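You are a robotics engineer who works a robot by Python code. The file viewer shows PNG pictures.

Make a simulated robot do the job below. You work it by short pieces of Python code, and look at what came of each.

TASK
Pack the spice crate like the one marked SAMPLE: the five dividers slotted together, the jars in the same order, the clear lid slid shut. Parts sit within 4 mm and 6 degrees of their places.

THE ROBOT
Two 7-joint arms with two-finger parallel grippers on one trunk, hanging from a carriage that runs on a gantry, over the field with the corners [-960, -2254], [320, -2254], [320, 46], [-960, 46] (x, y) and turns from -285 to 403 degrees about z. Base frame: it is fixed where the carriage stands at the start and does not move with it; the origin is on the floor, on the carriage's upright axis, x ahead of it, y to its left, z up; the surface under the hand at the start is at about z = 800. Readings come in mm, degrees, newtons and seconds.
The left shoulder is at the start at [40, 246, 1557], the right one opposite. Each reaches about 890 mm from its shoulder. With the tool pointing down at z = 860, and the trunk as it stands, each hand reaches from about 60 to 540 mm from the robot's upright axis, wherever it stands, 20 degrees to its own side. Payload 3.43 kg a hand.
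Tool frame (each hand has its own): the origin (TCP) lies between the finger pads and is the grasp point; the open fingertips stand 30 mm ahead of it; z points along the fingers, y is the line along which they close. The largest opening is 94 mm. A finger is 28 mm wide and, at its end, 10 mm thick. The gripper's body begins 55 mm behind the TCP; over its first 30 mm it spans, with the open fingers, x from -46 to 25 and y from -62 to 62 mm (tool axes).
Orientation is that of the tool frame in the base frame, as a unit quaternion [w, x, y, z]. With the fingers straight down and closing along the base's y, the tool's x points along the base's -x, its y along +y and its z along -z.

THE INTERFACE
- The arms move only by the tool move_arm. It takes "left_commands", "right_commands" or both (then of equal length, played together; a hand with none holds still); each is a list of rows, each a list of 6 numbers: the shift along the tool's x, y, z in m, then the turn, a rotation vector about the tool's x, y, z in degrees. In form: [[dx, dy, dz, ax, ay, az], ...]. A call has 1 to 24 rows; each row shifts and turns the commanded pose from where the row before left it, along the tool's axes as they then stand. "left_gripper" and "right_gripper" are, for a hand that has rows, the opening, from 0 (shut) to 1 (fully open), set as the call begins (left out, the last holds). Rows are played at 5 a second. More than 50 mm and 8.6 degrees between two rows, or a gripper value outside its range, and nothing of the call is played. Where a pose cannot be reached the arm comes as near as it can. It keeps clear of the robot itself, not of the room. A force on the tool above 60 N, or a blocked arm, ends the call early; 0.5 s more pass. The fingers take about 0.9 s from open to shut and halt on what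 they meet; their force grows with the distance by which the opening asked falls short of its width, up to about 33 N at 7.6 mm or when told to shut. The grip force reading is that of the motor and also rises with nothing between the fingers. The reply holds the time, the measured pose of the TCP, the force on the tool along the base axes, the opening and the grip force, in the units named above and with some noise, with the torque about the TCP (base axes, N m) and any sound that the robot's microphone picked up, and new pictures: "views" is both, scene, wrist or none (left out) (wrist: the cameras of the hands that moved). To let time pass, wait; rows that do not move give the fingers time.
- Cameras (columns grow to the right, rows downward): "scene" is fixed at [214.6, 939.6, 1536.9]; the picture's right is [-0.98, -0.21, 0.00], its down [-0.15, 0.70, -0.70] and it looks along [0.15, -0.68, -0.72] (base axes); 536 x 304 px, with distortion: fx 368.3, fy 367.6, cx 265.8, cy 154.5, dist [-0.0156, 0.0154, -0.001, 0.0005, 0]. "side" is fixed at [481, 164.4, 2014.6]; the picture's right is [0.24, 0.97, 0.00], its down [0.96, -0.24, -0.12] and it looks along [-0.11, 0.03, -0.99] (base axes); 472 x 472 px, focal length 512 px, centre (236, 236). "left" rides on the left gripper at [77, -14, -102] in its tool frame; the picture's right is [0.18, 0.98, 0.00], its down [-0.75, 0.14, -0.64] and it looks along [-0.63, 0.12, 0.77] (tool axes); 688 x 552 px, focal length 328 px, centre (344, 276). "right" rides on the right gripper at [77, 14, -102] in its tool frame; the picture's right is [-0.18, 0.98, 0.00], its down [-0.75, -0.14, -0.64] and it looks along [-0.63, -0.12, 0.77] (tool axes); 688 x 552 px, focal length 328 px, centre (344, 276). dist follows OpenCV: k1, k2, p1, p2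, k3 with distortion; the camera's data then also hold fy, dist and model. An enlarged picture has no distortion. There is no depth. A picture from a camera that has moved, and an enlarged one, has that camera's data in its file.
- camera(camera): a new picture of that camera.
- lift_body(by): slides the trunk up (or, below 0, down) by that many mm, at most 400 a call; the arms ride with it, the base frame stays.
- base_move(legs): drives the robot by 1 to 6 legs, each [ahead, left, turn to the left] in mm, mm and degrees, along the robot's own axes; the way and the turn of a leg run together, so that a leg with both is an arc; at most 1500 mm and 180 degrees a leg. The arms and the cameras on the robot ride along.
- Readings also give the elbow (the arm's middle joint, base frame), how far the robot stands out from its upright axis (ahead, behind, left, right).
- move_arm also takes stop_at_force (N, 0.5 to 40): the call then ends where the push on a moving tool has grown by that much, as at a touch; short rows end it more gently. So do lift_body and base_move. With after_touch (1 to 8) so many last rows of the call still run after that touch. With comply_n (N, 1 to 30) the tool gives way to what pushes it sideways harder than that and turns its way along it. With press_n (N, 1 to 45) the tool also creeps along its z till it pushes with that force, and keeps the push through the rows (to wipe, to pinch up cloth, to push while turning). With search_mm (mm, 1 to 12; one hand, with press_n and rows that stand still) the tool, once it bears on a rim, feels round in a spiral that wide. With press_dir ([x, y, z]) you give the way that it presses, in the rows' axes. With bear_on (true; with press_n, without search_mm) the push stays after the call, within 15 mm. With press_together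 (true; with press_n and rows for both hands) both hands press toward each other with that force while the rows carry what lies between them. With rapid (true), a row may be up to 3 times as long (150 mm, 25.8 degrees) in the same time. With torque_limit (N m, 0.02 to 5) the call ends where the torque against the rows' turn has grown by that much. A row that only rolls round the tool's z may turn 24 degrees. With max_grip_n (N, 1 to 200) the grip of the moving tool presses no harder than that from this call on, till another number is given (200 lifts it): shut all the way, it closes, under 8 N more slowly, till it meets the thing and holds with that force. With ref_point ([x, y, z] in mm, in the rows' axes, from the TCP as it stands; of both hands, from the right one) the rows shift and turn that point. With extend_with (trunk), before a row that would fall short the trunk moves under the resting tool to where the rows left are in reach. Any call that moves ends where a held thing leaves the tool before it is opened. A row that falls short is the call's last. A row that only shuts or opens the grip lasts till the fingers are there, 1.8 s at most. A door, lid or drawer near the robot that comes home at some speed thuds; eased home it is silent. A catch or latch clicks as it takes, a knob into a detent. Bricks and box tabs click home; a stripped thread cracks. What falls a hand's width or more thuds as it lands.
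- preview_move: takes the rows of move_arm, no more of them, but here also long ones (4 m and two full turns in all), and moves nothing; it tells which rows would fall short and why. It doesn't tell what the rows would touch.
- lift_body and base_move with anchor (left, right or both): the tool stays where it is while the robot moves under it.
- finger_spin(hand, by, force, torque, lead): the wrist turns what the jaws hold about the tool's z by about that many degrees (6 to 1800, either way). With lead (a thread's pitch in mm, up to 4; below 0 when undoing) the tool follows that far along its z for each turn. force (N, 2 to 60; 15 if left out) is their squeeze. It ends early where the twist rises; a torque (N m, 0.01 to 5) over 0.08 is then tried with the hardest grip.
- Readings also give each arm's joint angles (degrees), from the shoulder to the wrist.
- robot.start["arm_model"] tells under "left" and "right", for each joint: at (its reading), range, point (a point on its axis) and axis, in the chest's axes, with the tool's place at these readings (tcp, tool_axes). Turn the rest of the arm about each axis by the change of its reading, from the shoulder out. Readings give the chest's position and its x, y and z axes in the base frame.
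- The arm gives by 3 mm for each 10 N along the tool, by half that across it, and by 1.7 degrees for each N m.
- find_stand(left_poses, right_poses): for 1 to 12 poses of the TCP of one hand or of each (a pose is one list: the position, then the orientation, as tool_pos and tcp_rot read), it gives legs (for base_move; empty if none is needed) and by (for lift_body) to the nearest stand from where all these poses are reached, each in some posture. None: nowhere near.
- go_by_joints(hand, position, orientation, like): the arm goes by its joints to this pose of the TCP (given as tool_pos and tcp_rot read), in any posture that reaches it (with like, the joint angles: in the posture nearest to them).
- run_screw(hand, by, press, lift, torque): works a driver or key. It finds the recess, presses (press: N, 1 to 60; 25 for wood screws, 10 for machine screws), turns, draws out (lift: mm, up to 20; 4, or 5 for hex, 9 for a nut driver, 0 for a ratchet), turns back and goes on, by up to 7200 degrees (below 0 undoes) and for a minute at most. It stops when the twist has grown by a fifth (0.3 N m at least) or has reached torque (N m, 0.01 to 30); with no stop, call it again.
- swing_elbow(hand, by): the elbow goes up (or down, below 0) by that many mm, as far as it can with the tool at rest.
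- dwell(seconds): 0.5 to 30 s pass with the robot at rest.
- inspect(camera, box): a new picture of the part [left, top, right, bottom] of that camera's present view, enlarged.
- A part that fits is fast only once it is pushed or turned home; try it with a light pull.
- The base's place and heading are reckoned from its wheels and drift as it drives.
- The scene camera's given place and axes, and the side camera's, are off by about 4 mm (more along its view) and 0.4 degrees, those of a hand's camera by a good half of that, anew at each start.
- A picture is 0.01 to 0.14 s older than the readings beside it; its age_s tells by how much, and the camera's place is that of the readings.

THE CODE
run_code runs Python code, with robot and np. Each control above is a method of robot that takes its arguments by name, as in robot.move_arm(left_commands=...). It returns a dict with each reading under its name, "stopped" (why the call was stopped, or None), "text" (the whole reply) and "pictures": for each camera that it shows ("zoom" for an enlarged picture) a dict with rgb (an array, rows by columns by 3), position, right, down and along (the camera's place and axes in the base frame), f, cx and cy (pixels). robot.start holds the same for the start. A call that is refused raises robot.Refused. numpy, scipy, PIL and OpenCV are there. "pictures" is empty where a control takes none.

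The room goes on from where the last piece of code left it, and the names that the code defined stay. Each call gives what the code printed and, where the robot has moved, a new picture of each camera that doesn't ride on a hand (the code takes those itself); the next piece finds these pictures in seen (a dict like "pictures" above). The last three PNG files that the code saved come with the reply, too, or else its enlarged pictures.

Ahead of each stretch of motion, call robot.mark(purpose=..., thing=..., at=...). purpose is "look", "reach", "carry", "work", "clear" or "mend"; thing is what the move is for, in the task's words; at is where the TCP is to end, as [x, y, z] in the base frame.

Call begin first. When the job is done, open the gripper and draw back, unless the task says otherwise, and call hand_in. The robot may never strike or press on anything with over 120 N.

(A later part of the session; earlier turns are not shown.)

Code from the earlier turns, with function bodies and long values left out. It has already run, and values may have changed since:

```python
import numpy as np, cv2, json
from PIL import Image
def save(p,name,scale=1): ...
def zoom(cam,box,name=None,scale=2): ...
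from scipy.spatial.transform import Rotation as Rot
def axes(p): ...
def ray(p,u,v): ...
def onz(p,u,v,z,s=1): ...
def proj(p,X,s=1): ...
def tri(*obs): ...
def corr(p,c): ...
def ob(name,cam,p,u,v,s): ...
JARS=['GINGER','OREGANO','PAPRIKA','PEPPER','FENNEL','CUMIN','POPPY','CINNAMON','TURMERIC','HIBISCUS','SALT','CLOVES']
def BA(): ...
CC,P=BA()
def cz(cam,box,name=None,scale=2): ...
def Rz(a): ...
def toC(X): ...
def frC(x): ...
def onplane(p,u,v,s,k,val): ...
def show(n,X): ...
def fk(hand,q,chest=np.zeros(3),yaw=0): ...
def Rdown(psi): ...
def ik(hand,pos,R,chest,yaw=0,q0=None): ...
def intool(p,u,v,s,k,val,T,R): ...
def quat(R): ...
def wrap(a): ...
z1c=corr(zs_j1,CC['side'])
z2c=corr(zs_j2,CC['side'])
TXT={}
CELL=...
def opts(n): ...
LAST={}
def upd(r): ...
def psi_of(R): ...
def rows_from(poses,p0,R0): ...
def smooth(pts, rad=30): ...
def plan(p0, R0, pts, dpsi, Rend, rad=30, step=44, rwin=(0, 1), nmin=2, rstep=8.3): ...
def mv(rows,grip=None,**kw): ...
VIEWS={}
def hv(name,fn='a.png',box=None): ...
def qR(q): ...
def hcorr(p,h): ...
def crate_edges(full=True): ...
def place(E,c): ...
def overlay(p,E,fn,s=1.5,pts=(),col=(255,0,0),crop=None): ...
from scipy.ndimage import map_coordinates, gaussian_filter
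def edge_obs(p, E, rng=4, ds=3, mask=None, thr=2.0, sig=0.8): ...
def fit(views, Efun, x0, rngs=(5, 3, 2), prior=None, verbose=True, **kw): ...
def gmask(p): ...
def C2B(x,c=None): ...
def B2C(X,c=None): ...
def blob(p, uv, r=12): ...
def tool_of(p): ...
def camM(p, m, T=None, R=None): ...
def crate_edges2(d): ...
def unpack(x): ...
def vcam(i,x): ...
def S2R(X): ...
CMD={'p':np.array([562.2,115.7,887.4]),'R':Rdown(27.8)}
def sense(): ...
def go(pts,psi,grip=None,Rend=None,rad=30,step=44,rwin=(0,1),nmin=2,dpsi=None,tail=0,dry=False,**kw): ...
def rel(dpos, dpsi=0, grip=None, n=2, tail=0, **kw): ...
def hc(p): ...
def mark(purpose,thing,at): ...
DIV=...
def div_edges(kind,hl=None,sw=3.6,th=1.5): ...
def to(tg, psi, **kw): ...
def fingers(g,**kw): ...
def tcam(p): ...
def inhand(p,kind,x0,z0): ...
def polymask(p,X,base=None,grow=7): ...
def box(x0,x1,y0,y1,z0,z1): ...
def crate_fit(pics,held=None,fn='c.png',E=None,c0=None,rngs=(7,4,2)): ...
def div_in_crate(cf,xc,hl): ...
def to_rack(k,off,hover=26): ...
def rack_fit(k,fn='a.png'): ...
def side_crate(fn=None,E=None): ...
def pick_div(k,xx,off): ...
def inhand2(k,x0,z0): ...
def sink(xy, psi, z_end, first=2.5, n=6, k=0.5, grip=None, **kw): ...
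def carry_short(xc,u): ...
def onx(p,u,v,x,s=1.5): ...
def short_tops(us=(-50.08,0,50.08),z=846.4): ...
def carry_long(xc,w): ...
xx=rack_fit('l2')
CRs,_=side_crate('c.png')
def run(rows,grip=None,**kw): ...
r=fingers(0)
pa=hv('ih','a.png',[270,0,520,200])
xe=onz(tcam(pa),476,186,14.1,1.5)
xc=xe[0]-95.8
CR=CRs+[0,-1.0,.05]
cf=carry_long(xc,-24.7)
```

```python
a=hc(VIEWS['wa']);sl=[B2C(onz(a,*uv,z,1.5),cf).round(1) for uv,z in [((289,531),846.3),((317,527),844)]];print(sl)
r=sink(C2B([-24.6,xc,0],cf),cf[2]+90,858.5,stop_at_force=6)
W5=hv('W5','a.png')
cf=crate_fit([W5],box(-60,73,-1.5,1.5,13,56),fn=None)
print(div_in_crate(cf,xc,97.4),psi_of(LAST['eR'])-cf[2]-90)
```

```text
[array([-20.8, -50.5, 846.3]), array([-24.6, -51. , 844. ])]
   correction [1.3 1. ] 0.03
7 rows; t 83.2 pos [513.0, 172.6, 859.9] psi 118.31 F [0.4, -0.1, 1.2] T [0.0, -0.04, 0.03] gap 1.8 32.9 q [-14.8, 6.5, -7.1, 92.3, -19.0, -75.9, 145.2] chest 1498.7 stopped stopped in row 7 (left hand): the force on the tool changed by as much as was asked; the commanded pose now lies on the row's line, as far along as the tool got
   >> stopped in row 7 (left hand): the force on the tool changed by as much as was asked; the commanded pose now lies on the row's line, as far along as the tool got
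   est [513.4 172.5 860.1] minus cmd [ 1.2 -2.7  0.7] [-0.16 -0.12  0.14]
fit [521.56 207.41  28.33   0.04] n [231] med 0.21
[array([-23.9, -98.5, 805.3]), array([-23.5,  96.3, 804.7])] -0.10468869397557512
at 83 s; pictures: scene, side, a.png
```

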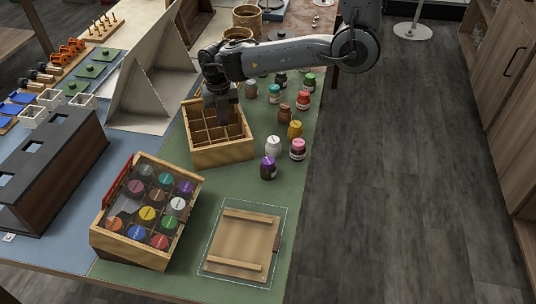

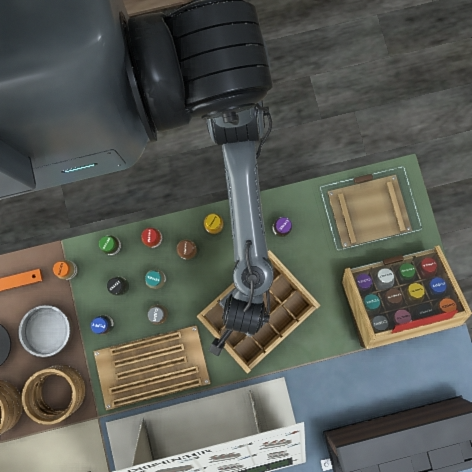

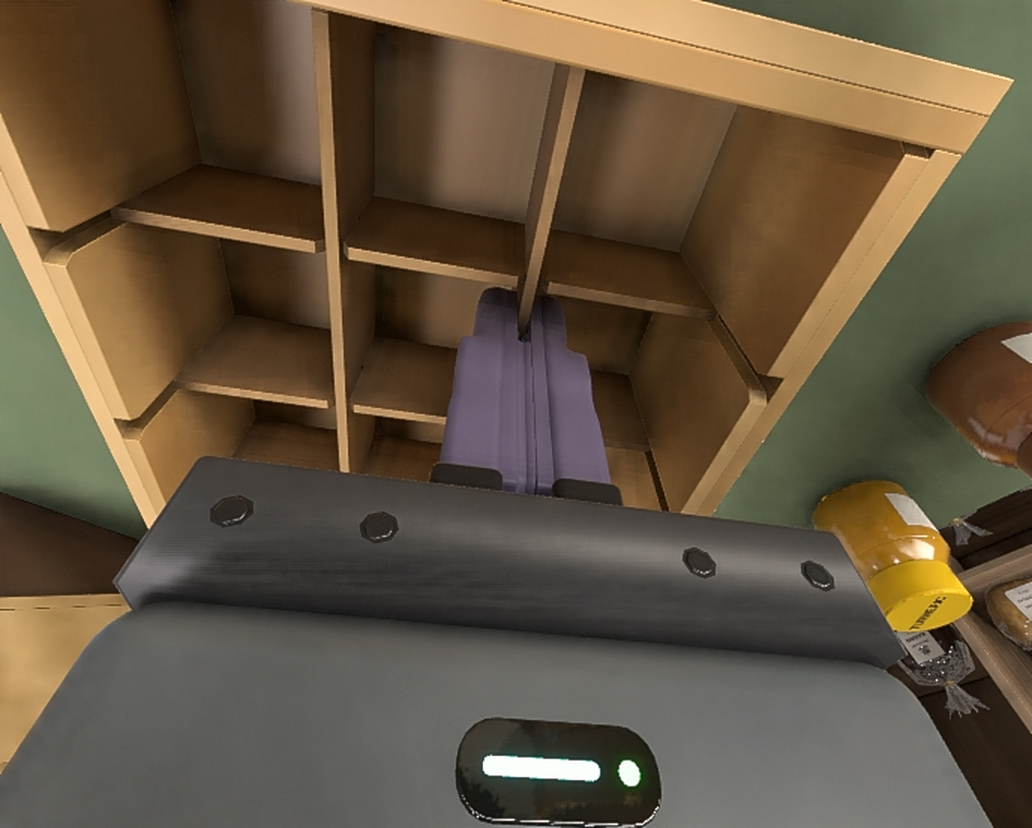

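```python
def rectify(p,c,z,half=20,res=8,ang=0):
    g=(np.arange(int(2*half*res))+.5)/res-half;a,b=np.meshgrid(g,-g)
    X=np.stack([a,b,0*a],-1)@Rz(ang).T+[c[0],c[1],z];uv=(proj(p,X)-.5).astype(np.float32)
    return cv2.remap(p['rgb'].astype(np.uint8),uv[...,0],uv[...,1],cv2.INTER_CUBIC),a,b
def text_dir(p,c,z,a0):
    im,a,b=rectify(p,c,z,ang=a0);g=im.astype(float).mean(2);ins=(a*a+b*b<15.2**2)
    d=np.abs(g-np.median(g[ins]))*ins*(np.abs(b)<7);d=np.clip(d-.3*d.max(),0,None)
    best=[]
    for t in np.arange(-12,12.1,.25):
        v=-a*np.sin(np.radians(t))+b*np.cos(np.radians(t));h=np.histogram(v[d>0],bins=np.arange(-10,10,.1),weights=d[d>0])[0];h=gaussian_filter(h,2.5);best.append(((h**2).sum(),t))
    return a0+max(best)[1]
tiles=[];TX2={}
for n in JARS:
    p=z1c if JARS.index(n)<7 else z2c
    TX2[n]=text_dir(p,P[n],855.7,TXT[n]);tiles.append(rectify(p,P[n],855.7,ang=TX2[n],res=6)[0])
    print(n,round(TXT[n],1),round(TX2[n],1))
Image.fromarray(np.vstack([np.hstack(tiles[i*4:i*4+4]) for i in range(3)])).save('a.png')
JP={n:S2R(P[n]) for n in JARS}
ca=28.3;OFF=dict(GINGER=83,OREGANO=89,PAPRIKA=79,PEPPER=69,FENNEL=59,CUMIN=47,POPPY=60,CINNAMON=50,TURMERIC=22,HIBISCUS=-18,SALT=-20,CLOVES=-25)
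OP={}
for n in JARS:
    t=wrap(ca+90-TX2[n]);OP[n]=[]
    for o in opts(n):
        for k in(-360,0,360):
            for tt in (t,t-360*np.sign(t)):
                pp=ca+o+k;pg=pp-tt
                if abs(tt)<195 and abs(pp+15)<140 and abs(pg+OFF[n])<140: OP[n].append((round(pg,1),round(pp,1)))
    print(n,OP[n])
import functools
need={n:[m for m in JARS if abs(CELL[m][0])==50 and abs(CELL[m][1])==75 and m!=n and abs(CELL[m][0]-CELL[n][0])+abs(CELL[m][1]-CELL[n][1])==50] for n in JARS}
@functools.lru_cache(None)
def best(done,psi):
    if len(done)==12: return abs(psi-90),()
    o=[]
    for n in JARS:
        if n in done or any(m not in done for m in need[n]): continue
        for pg,pp in OP[n]:
            c,s=best(done|{n},pp);o.append((c+abs(pg-psi)+abs(pp-pg),((n,pg,pp),)+s))
    return min(o)
c,SEQ=best(frozenset(),118.3);print(c);[print(s) for s in SEQ]
```

```text
GINGER 152.8 152.8
OREGANO 137.0 137.0
PAPRIKA 164.7 163.5
PEPPER -63.1 -61.9
FENNEL -117.6 -119.6
CUMIN -20.4 -21.2
POPPY -111.2 -111.7
CINNAMON -16.9 -16.2
TURMERIC -46.5 -46.5
HIBISCUS -178.8 -178.8
SALT 120.9 121.4
CLOVES -55.6 -55.6
GINGER [(np.float64(-72.2), np.float64(-106.7))]
OREGANO [(np.float64(47.0), 28.3), (np.float64(-133.0), -151.7)]
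PAPRIKA [(np.float64(28.5), np.float64(-16.7))]
PEPPER [(np.float64(-151.9), 28.3), (np.float64(28.1), -151.7)]
FENNEL [(np.float64(60.4), -61.7)]
CUMIN [(np.float64(-156.2), np.float64(-16.7))]
POPPY [(np.float64(68.3), -61.7)]
CINNAMON [(np.float64(-106.2), 28.3), (np.float64(-16.2), 118.3)]
TURMERIC [(np.float64(-136.5), 28.3), (np.float64(-46.5), 118.3)]
HIBISCUS [(np.float64(91.2), 28.3), (np.float64(-88.8), -151.7)]
SALT [(np.float64(31.4), 28.3)]
CLOVES [(np.float64(-100.6), np.float64(73.3)), (np.float64(79.4), np.float64(-106.7))]
1538.5
('CLOVES', np.float64(79.4), np.float64(-106.7))
('CINNAMON', np.float64(-106.2), 28.3)
('SALT', np.float64(31.4), 28.3)
('PAPRIKA', np.float64(28.5), np.float64(-16.7))
('GINGER', np.float64(-72.2), np.float64(-106.7))
('OREGANO', np.float64(-133.0), -151.7)
('CUMIN', np.float64(-156.2), np.float64(-16.7))
('FENNEL', np.float64(60.4), -61.7)
('HIBISCUS', np.float64(-88.8), -151.7)
('PEPPER', np.float64(-151.9), 28.3)
('POPPY', np.float64(68.3), -61.7)
('TURMERIC', np.float64(-46.5), 118.3)
at 83 s; pictures: a.png
```

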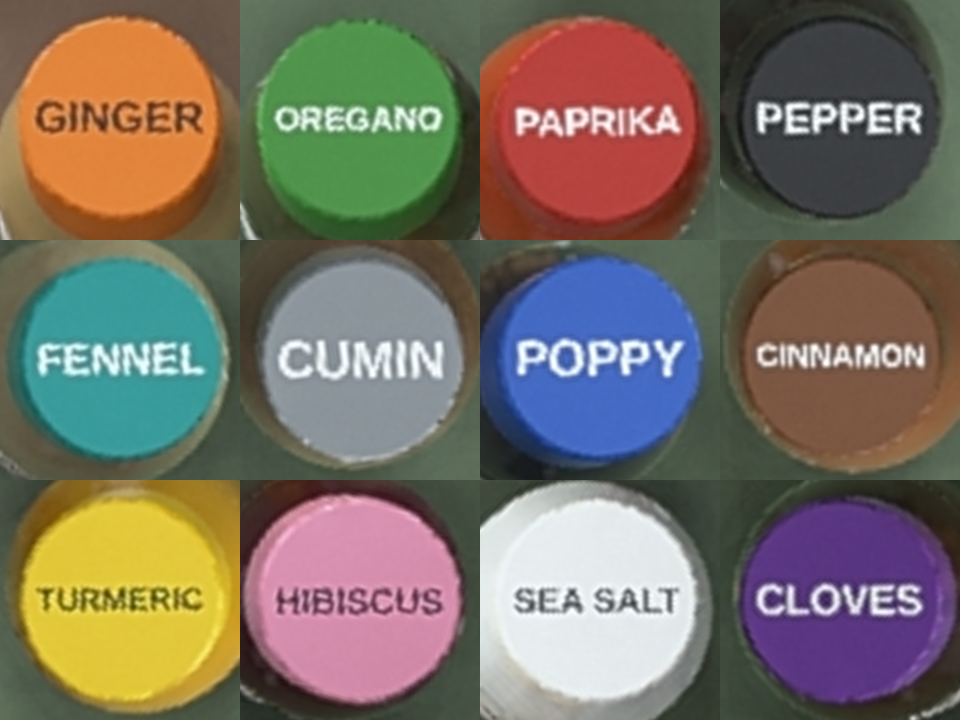

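```python
SEQ=[(n,float(a),float(b)) for n,a,b in SEQ];PG={n:(a,b) for n,a,b in SEQ}
NAME={n:(n.lower() if n!='SALT' else 'sea salt')+' jar' for n in JARS}
def gmask(p,gap=None):
    gap=p.get('gap',LAST['r']['left_finger_gap']) if gap is None else gap
    t=tcam(p);m=np.zeros(p['rgb'].shape[:2],np.uint8);g=gap/2
    for s in(1,-1):
        for bx in (box(-14.3,14.3,s*(g-.3),s*(g+10.3),3,30.3),box(-14.3,14.3,s*(g-2.5),s*(g+15),-45,4)):
            m|=polymask(t,bx,grow=5)
    poly=np.array([(0,552),(75,385),(130,300),(205,305),(560,350),(606,435),(688,552)],float)
    poly=(poly-[344,276])/327.6*p['f']+[p['cx'],p['cy']]
    b=np.zeros_like(m);cv2.fillPoly(b,[poly.round().astype(np.int32)],1)
    return m|cv2.dilate(b,np.ones((9,9),np.uint8))
def circ(r,n=48):
    a=np.linspace(0,2*np.pi,n+1);X=np.stack([r*np.cos(a),r*np.sin(a),0*a],1);return np.stack([X[:-1],X[1:]],1)
RC,ZJ=16.6,857.2
def jar_off(n):
    w,u=CELL[n]
    if not(abs(w)==50 and abs(u)==75): return 0.
    corner=CR[2]+np.degrees(np.arctan2(np.sign(u),np.sign(w)))
    return 9.5 if abs(wrap(corner-(PG[n][1]+180)))<90 else -9.5
def go2(pts,psi,dpsi,grip=None,rad=30,rwin=(0,1),step=44,dry=False,**kw):
    # rows that only roll about the tool's z may turn farther
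    d=dpsi+wrap(psi-psi_of(CMD['R'])-dpsi)
    for rstep in ROLL:
        rows=plan(CMD['p'],CMD['R'],pts,d,Rz(d)@CMD['R'] if rstep>8.6 else Rdown(psi),rad,step,rwin,2,rstep)
        if rstep>8.6:
            R=CMD['R'];p=CMD['p'];poses=[]
            for w in rows: p=p+R@np.array(w[:3])*1000;R=R@Rot.from_rotvec(np.radians(w[3:])).as_matrix();poses.append((p,R))
            R=CMD['R'];ps=[]
            for (p,_),w in zip(poses,rows): R=R@Rz(w[5]);ps.append((p,R))
            rows=[w[:3]+[0,0,w[5]] for w in rows_from(ps,CMD['p'],CMD['R'])]
        if dry: return len(rows),robot.preview_move(left_commands=rows[:24])['text']
        try:
            while len(rows)>24:
                run(rows[:len(rows)-22],grip,**kw);rows=rows[len(rows)-22:]
            return run(rows,grip,**kw)
        except robot.Refused as e:
            print('refused',e);ROLL[:]=[8.3]
            return go2(pts,psi,dpsi,grip,rad,rwin,step,dry,**kw)
ROLL=[14]
PSI={'now':118.3}
def jar_tcp(xy,psi,off,z): return np.r_[xy[:2],z]-Rdown(psi)@[off,0,0]
def to_jar(n,grip=None,dry=False):
    pg=PG[n][0];g=jar_tcp(JP[n],pg,jar_off(n),ZJ+21.5);mark('reach',NAME[n],g)
    p0=CMD['p'];L=np.linalg.norm(g[:2]-p0[:2])+(938-p0[2])+33
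    r=go2([np.r_[p0[:2],938],np.r_[g[:2],938],np.r_[g[:2],905]],pg,pg-PSI['now'],grip,rad=[26,24],rwin=((914-p0[2])/L,1-10/L),dry=dry)
    if not dry: PSI['now']=pg
    return r
def capzoom(X,name='cap',fn=None,half=60):
    p=hc(LAST['pic']);uv=proj(p,X);u,v=int(uv[0]),int(max(uv[1],half*.8))
    return hv(name,fn,[u-half,int(v-half*.8),u+half,int(v+half*.8)])
def cap_fit(n,fn='b.png',free=False,X0=None):
    X0=np.r_[JP[n][:2],ZJ] if X0 is None else X0
    p=capzoom(X0);c=hc(p)
    f=(lambda x:circ(x[2])+[x[0],x[1],X0[2]]) if free else (lambda x:circ(RC)+[x[0],x[1],X0[2]])
    x=fit([(c,gmask(p),1)],f,np.r_[X0[:2],RC] if free else X0[:2],rngs=(26,12,6,3),ds=1,thr=1.,sig=1.2)
    overlay(c,f(x),fn,1.0);return x
mark('clear','long divider',CMD['p']+[0,0,60])
r=fingers(46)
print(to_jar('CLOVES',dry=True))
r=to_jar('CLOVES')
p=hv('w','a.png');x=cap_fit('CLOVES',free=True);print(JP['CLOVES'])
CRs,_=side_crate('c.png');print(CRs)
```

```text
grip: est [513.6 173.1 861.4] psi 118.21 F [0.3, 0.2, -0.5] T [-0.04, 0.0, 0.0] gap 45.7 0.1 None 
(8, 'every row is in reach')
8 rows; t 86.6 pos [349.2, 320.6, 904.5] psi 79.54 F [-0.9, -0.4, 0.0] T [0.02, 0.04, 0.02] gap 45.7 0.1 q [-36.5, -2.1, 31.0, 111.1, -54.5, -69.8, 105.3] chest 1497.4 stopped None
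   est [349.7 321.  904.5] minus cmd [-0.8 -2.1 -0.5] [-0.05  0.06  0.09]
fit [348.98 311.06  16.19] n [81] med 0.38
[348.72 313.74 857.12]
fit [522.78 206.44  28.42] n [485] med 0.05
[522.03 208.78  28.17]
at 87 s; pictures: scene, side, a.png, b.png, c.png
```

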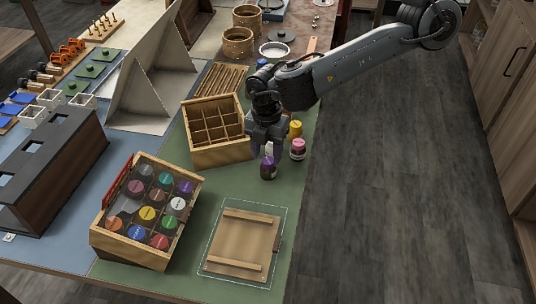

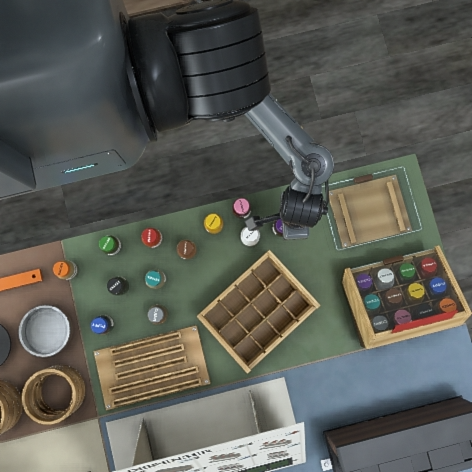

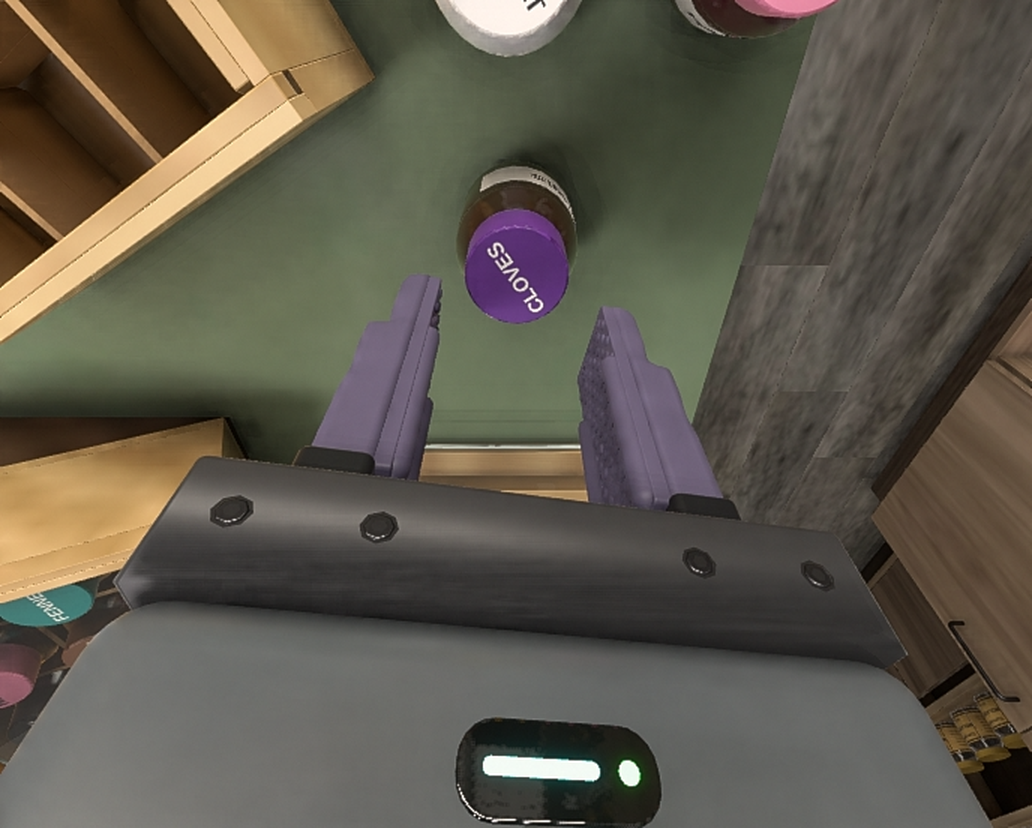

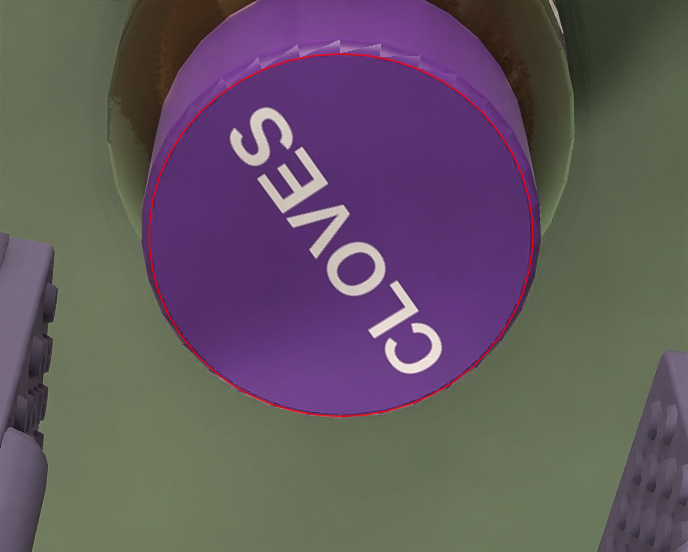

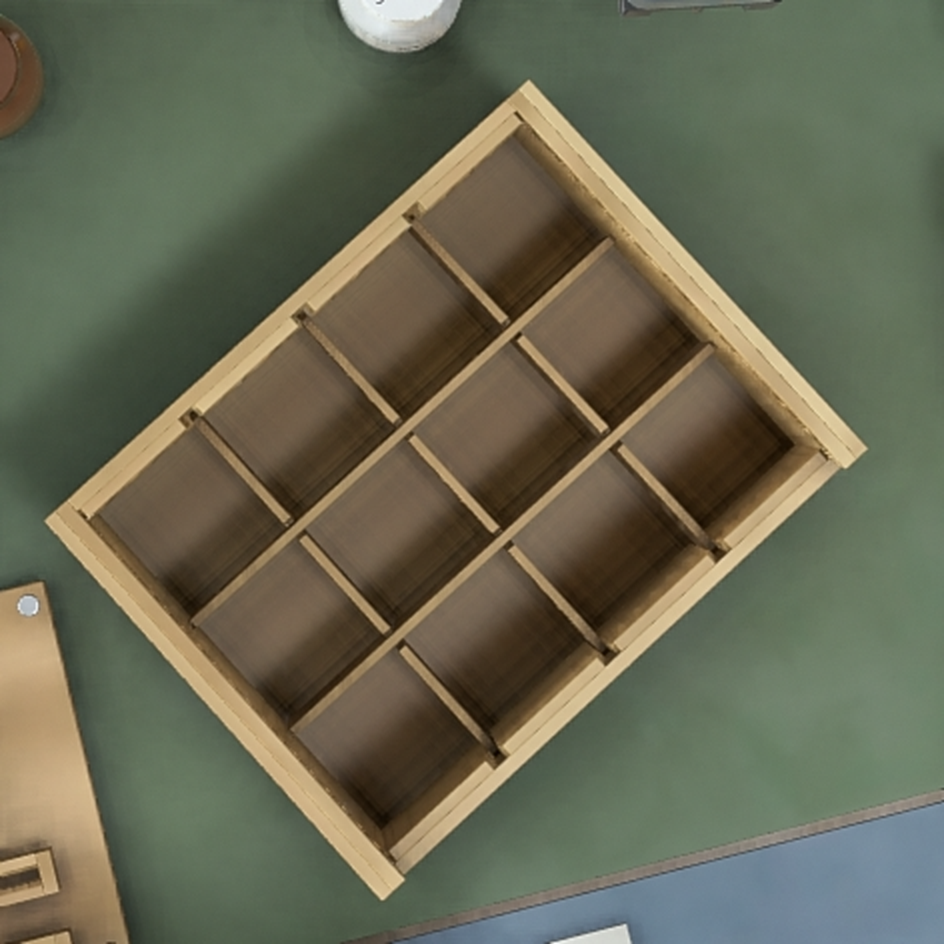

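```python
RC=16.2;CR=CRs+[.1,-1.1,.05]
hov=VIEWS['cap']
n='CLOVES';g=jar_tcp(x,PG[n][0],jar_off(n),ZJ+21.5)
r=sink(g,PG[n][0],g[2],first=8,n=2,stop_at_force=6)
assert r['stopped'] is None
x2=cap_fit(n,free=True,X0=np.r_[x[:2],ZJ])
xx=fit([(hc(hov),gmask(hov),1),(hc(VIEWS['cap']),gmask(VIEWS['cap']),1)],lambda x:circ(x[3])+x[:3],[*x[:2],ZJ,16.2],rngs=(12,6,3),ds=1,thr=1.,sig=1.2)
print('in tool',(np.r_[x2[:2],ZJ]-LAST['ep'])@LAST['eR'])
```

```text
correction [ 0.7 -1.5] -0.05
3 rows; t 88.2 pos [352.1, 319.8, 879.4] psi 79.61 F [-0.2, 0.4, 0.0] T [-0.01, -0.02, 0.01] gap 45.7 0.0 q [-37.7, 2.1, 24.9, 106.8, -44.4, -66.1, 102.3] chest 1497.4 stopped None
   est [352.1 319.6 879.6] minus cmd [ 1.  -1.7  0.6] [ 0.   -0.01  0.19]
fit [349.13 311.5   16.81] n [93] med 0.54
fit [349.01 307.61 864.73  15.38] n [81, 74] med 0.7
in tool [ 8.5   1.43 22.35]
at 88 s; pictures: scene, side, b.png
```

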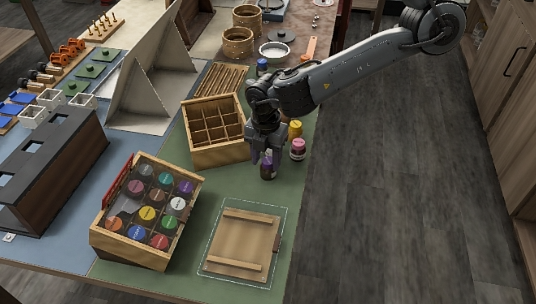

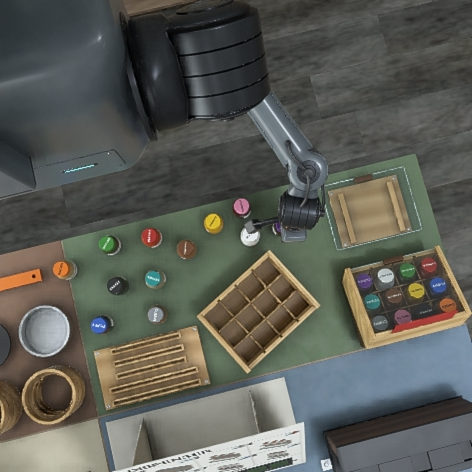

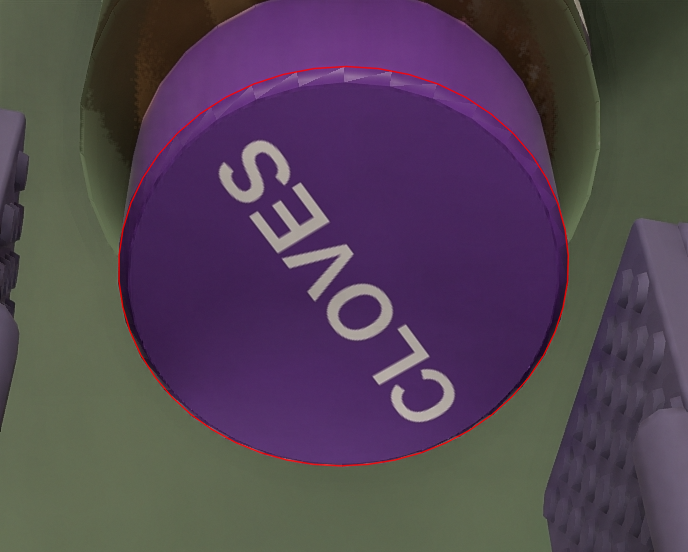

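```python
def cap_edges(c,cam,r=16.95):
    # the part of the cap's rim that stands against the background
    E=circ(r)+c;d=np.array(c[:2])-cam['position'][:2];d/=np.linalg.norm(d)
    return np.nonzero(((E.mean(1)-c)[:,:2]@d)>-.25*r)[0]
def cap_fit(n,fn='b.png',X0=None,cam=None):
    X0=np.r_[JP[n][:2],ZJ] if X0 is None else X0
    p=capzoom(X0);c=hc(p);idx=cap_edges(X0,c)
    f=lambda x:(circ(16.95)+[x[0],x[1],X0[2]-.8])[idx]
    x=fit([(c,gmask(p),1)],f,X0[:2],rngs=(34,14,6,3),ds=.7,thr=1.,sig=1.2)
    if fn: overlay(c,circ(16.95)+[x[0],x[1],X0[2]-.8],fn,1.0)
    return x
def held_fit(zt,x0,fn='b.png'):
    X0=LAST['ep']+LAST['eR']@[x0,0,zt];x=cap_fit(None,fn,X0)
    t=(np.r_[x,X0[2]]-LAST['ep'])@LAST['eR'];print('   cap in tool',t.round(2));return t
r=fingers(0,max_grip_n=22)
ht=held_fit(LAST['ep'][2]-ZJ,8.7)
p=hv('w','a.png')
zc=cz('scene',[240,135,300,190],'c.png')
```

```text
grip: est [352.1 319.6 879.5] psi 79.55 F [0.1, 0.0, 0.8] T [-0.02, 0.04, 0.02] gap 33.2 19.3 None 
fit [350.68 311.59] n [45] med 0.46
   cap in tool [ 8.18 -0.02 22.3 ]
at 89 s; pictures: scene, side, b.png, a.png, c.png
```

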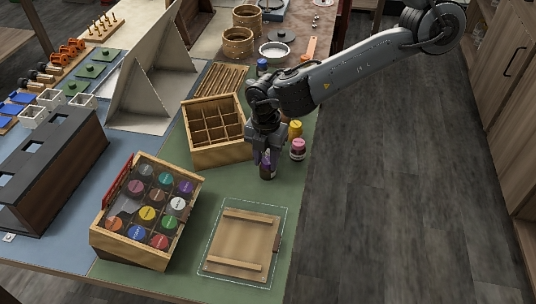

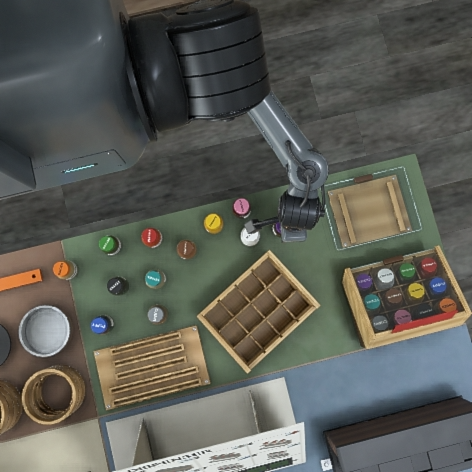

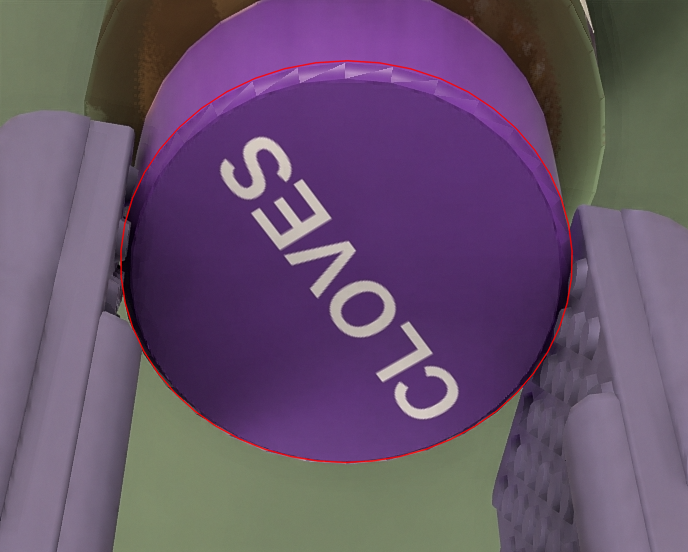

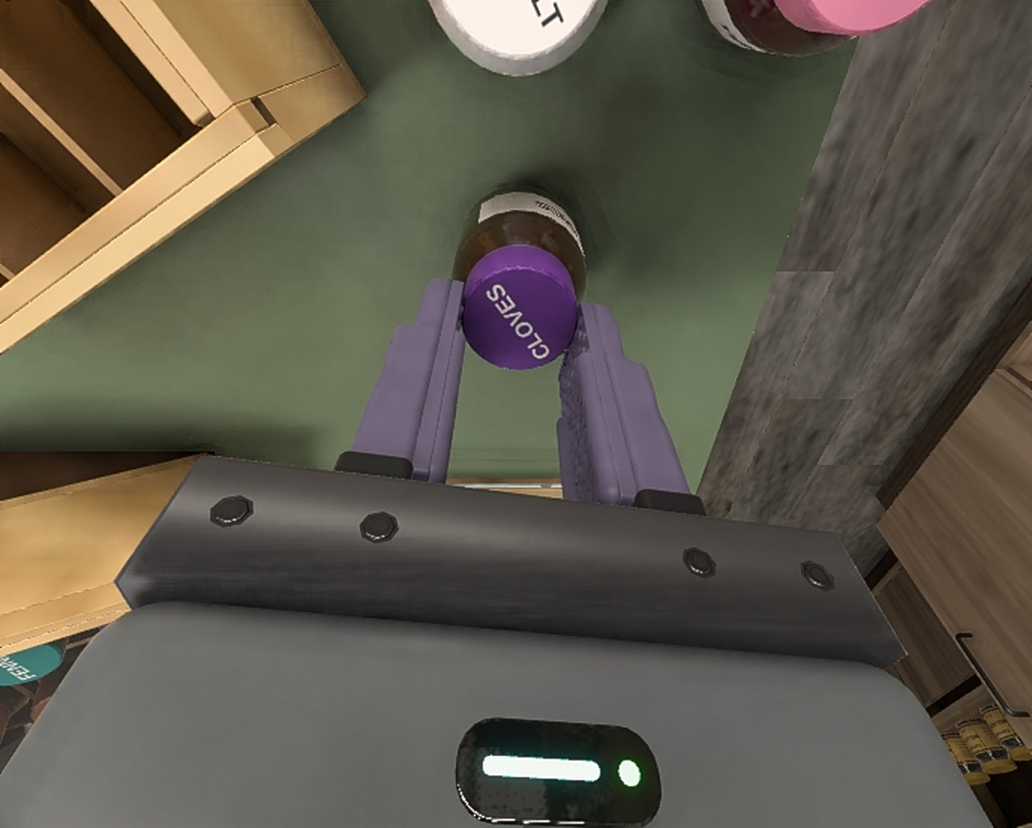

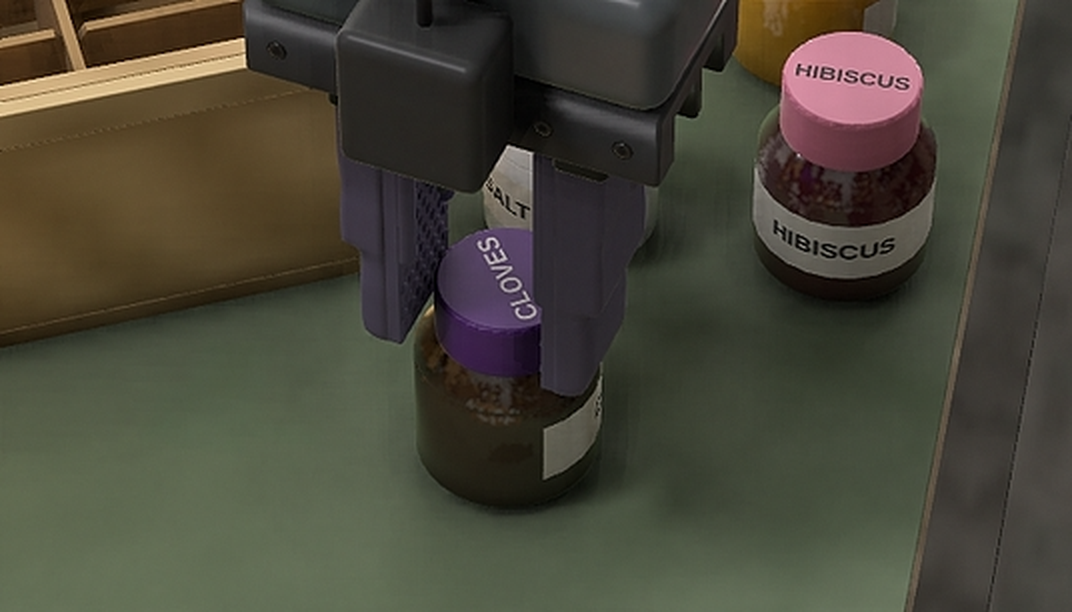

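```python
def grid_edges():
    E=[];z=846.4
    for w in(25.3,-24.6):
        for s in(1.5,-1.5): E.append(((w+s,-95,z),(w+s,95,z)))
    return np.array(E)
def cell_xy(n):
    w,u=CELL[n];return np.array([{50:50.1,0:.35,-50:-49.8}[w],u*75.1/75])
def jar_box(ht):
    a=np.linspace(0,2*np.pi,16);return np.concatenate([np.stack([ht[0]+r*np.cos(a),ht[1]+r*np.sin(a),0*a+ht[2]+dz],1) for r,dz in((17,0),(22,20),(22,57))])
def carry_jar(n,ht,dry=False):
    pg,pp=PG[n];pp+=CR[2]-28.3;c=C2B(np.r_[cell_xy(n),0]);zt=ht[2]+57.2
    g=np.r_[c[:2],0]-Rdown(pp)@[ht[0],ht[1],0];mark('carry',NAME[n],[g[0],g[1],805+zt])
    p0=CMD['p'];top=896+zt;L=np.linalg.norm(g[:2]-p0[:2])+(top-p0[2])+13
    r=go2([np.r_[p0[:2],top],np.r_[g[:2],top],np.r_[g[:2],883+zt]],pp,pp-PSI['now'],rad=[34,13],rwin=(25/L,1-8/L),dry=dry)
    if dry: return r
    PSI['now']=pp
    p=hv('w','a.png');h2=held_fit(ht[2],ht[0])
    cf=crate_fit([p],jar_box(h2),fn='c.png')
    print('   jar in crate',B2C(LAST['ep']+LAST['eR']@(h2+[0,0,30]),cf).round(1),'cell',cell_xy(n),'psi-crate',round(wrap(psi_of(LAST['eR'])-cf[2]),1))
    return cf,h2
print(carry_jar(n,ht,dry=True))
cf,h2=carry_jar(n,ht)
```

```text
(15, 'every row is in reach')
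refused row 2 steps farther than a row can; nothing moved
24 rows; t 94.5 pos [527.2, 289.2, 964.4] psi -106.58 F [0.5, -1.0, -0.4] T [0.04, 0.02, 0.0] gap 33.2 19.1 q [16.9, 56.0, -46.4, 102.9, -71.7, -37.3, 8.7] chest 1497.0 stopped None
   est [526.9 289.8 965.1] minus cmd [-1.6  0.1  2.6] [-0.1  -0.3   0.15]
fit [529.24 297.34] n [44] med 0.32
   cap in tool [ 7.92 -0.01 22.3 ]
fit [521.24 207.51  28.35  -0.22] n [449] med 0.1
   jar in crate [ 49.8  75.1 912.8] cell [50.1 75.1] psi-crate -135.0
at 94 s; pictures: scene, side, a.png, b.png, c.png
```

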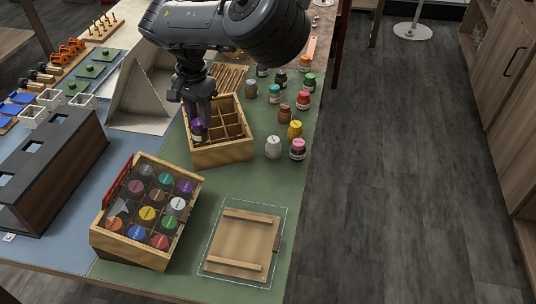

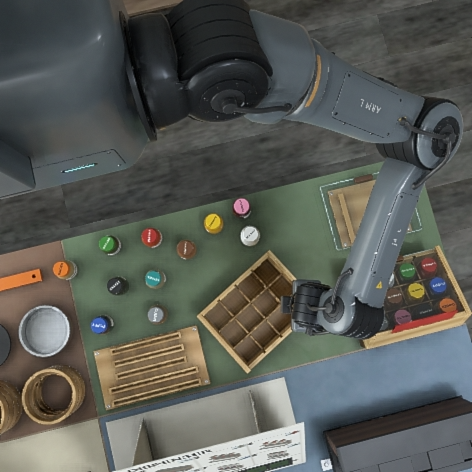

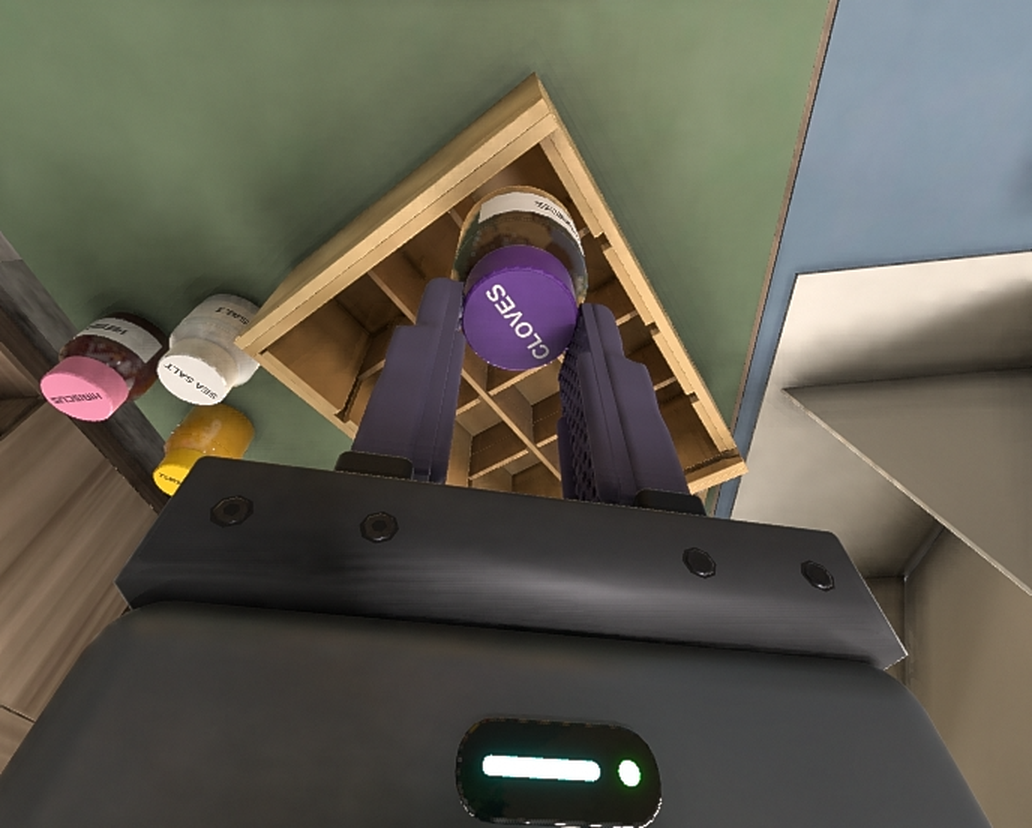

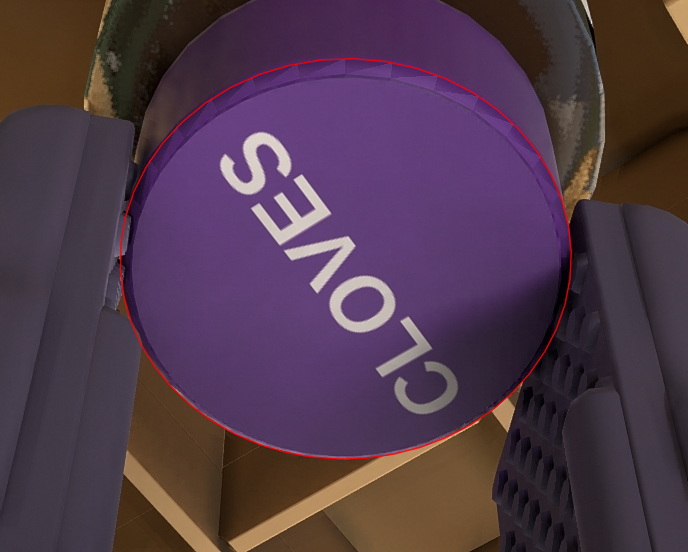

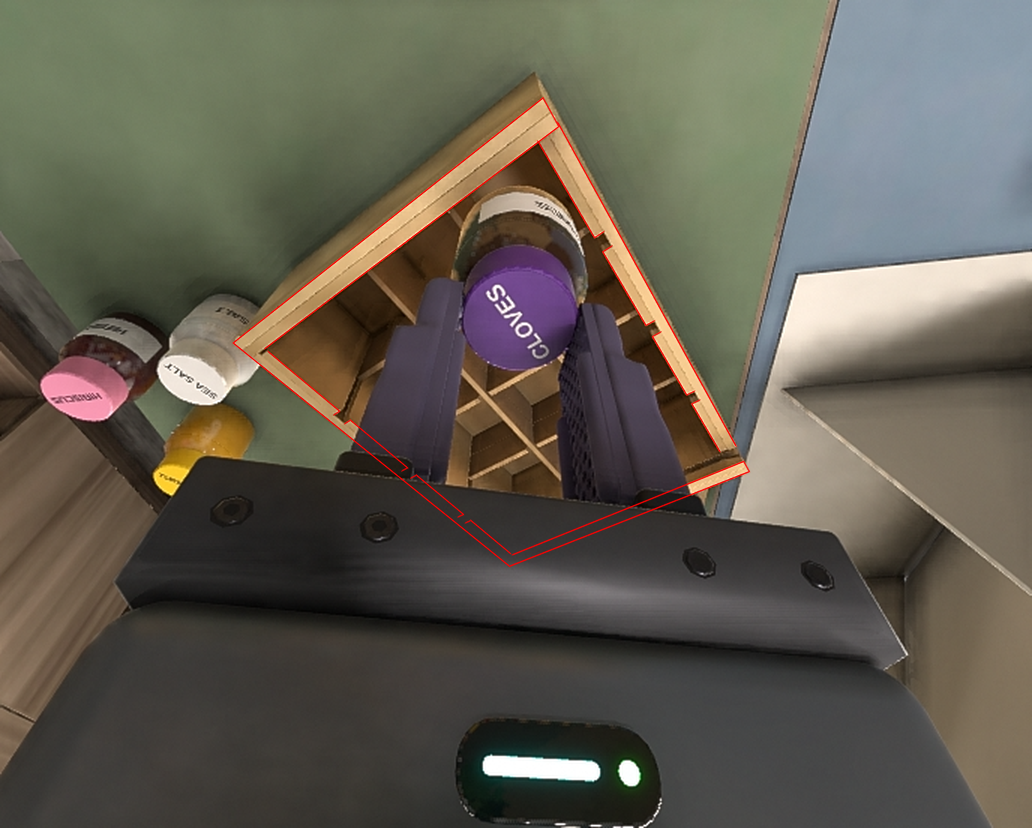

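```python
def lower_jar(n,cf,h2,k=.5):
    c=cell_xy(n)
    if jar_off(n): c=c-.45*np.sign(c)
    pp=PG[n][1]+cf[2]-28.3
    g=C2B(np.r_[c,0],cf)-Rdown(pp)@[h2[0],h2[1],0];zt=h2[2]+57.2
    r=sink(g,pp,805+zt-2.5,first=3,n=6,k=k,stop_at_force=5)
    p=hv('w','a.png');h3=held_fit(h2[2],h2[0]);cf2=crate_fit([p],jar_box(h3),fn=None,c0=cf[:3])
    print('   jar bottom in crate',(B2C(LAST['ep']+LAST['eR']@(h3+[0,0,57.2]),cf2)-[0,0,cf2[3]]).round(1),'cell',cell_xy(n))
    return r,cf2
r,cf2=lower_jar(n,cf,h2)
```

```text
correction [-0.3 -0.6] 0.05
7 rows; t 98.5 pos [528.3, 288.3, 886.3] psi -106.51 F [-0.6, -0.5, 0.4] T [0.0, 0.0, -0.02] gap 33.2 19.3 q [15.0, 49.9, -50.6, 89.0, -57.8, -37.9, -5.6] chest 1497.0 stopped stopped in row 7 (left hand): the force on the tool changed by as much as was asked; the commanded pose now lies on the row's line, as far along as the tool got
   >> stopped in row 7 (left hand): the force on the tool changed by as much as was asked; the commanded pose now lies on the row's line, as far along as the tool got
   est [529.  289.  886.1] minus cmd [ 1.1 -0.2  0.7] [-0.19 -0.28  0.2 ]
fit [531.32 296.42] n [39] med 0.28
   cap in tool [ 7.85  0.01 22.3 ]
fit [521.81 207.46  28.32   0.17] n [232] med 0.06
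   jar bottom in crate [ 50.7  73.5 806.4] cell [50.1 75.1]
at 98 s; pictures: scene, side, a.png, b.png
```

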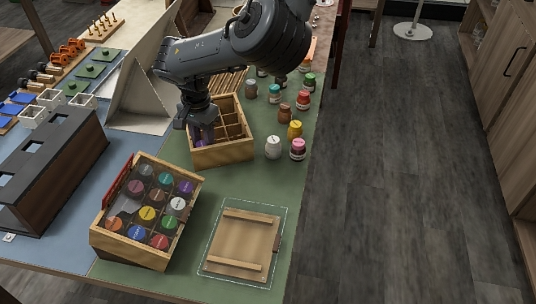

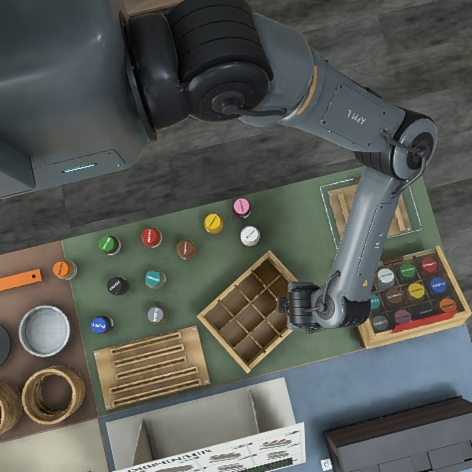

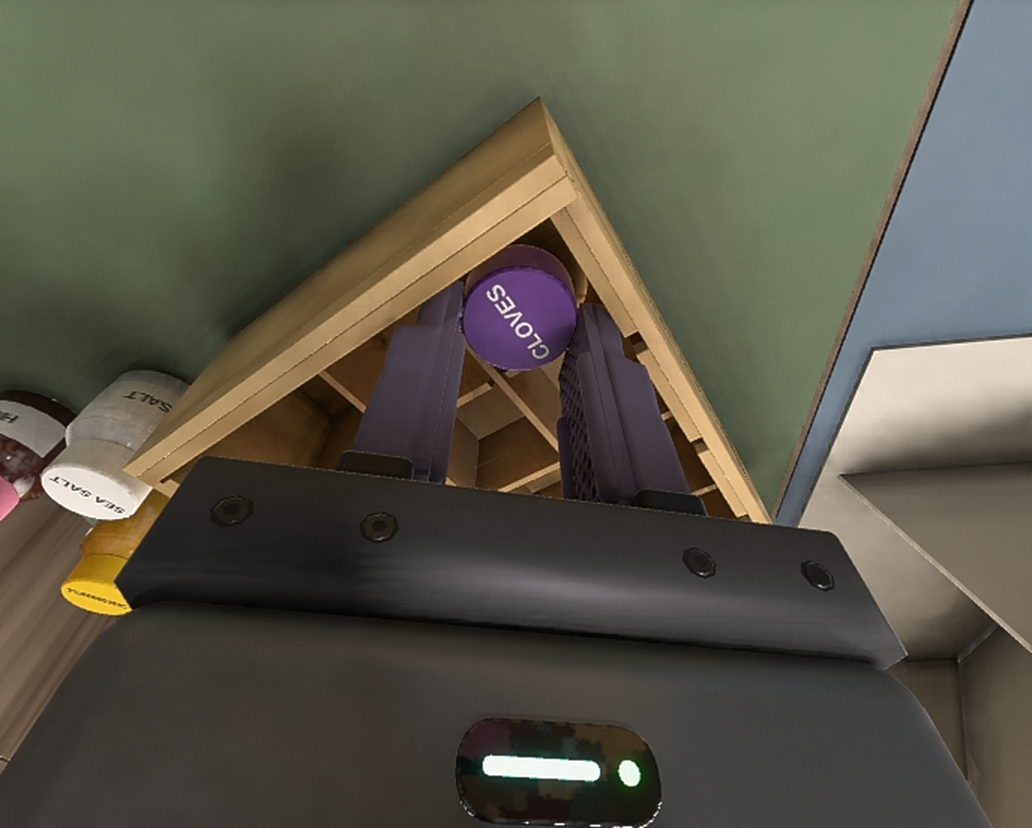

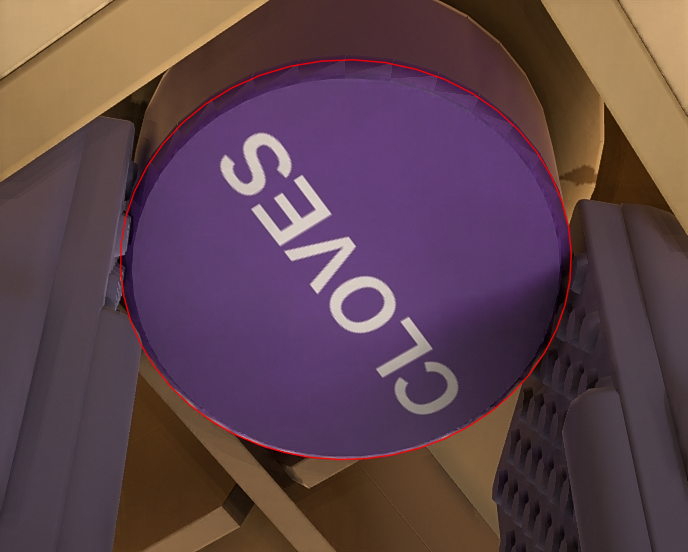

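```python
def release(n):
    mark('clear',NAME[n],CMD['p']+[0,0,50]);return fingers(36.8)
def next_jar(n):
    r=to_jar(n)
    p=hv('w','a.png');x=cap_fit(n);print('   jar at',x.round(1),'expected',JP[n][:2].round(1))
    return x
r=release('CLOVES')
n='CINNAMON';print(to_jar(n,dry=True))
x=next_jar(n)
CRs,_=side_crate('c.png');print(CRs)
```

```text
grip: est [528.7 289.3 885.6] psi -106.51 F [0.9, 0.4, 0.1] T [0.0, 0.02, 0.0] gap 36.9 0.1 None 
(9, 'every row is in reach')
9 rows; t 101.5 pos [346.3, 81.8, 905.6] psi -106.10 F [0.3, -0.5, -0.2] T [0.02, -0.01, 0.01] gap 36.9 0.0 q [5.9, 36.8, -67.8, 110.3, -57.6, -67.5, 20.7] chest 1497.0 stopped None
   est [346.5  81.3 905.2] minus cmd [ 1.3 -1.4  0.2] [-0.02  0.17  0.04]
fit [346.6   82.73] n [82] med 0.85
   jar at [346.6  82.7] expected [345.2  82.7]
fit [523.7  206.62  28.13] n [490] med 0.05
[522.95 208.96  27.88]
at 101 s; pictures: scene, side, a.png, b.png, c.png
```

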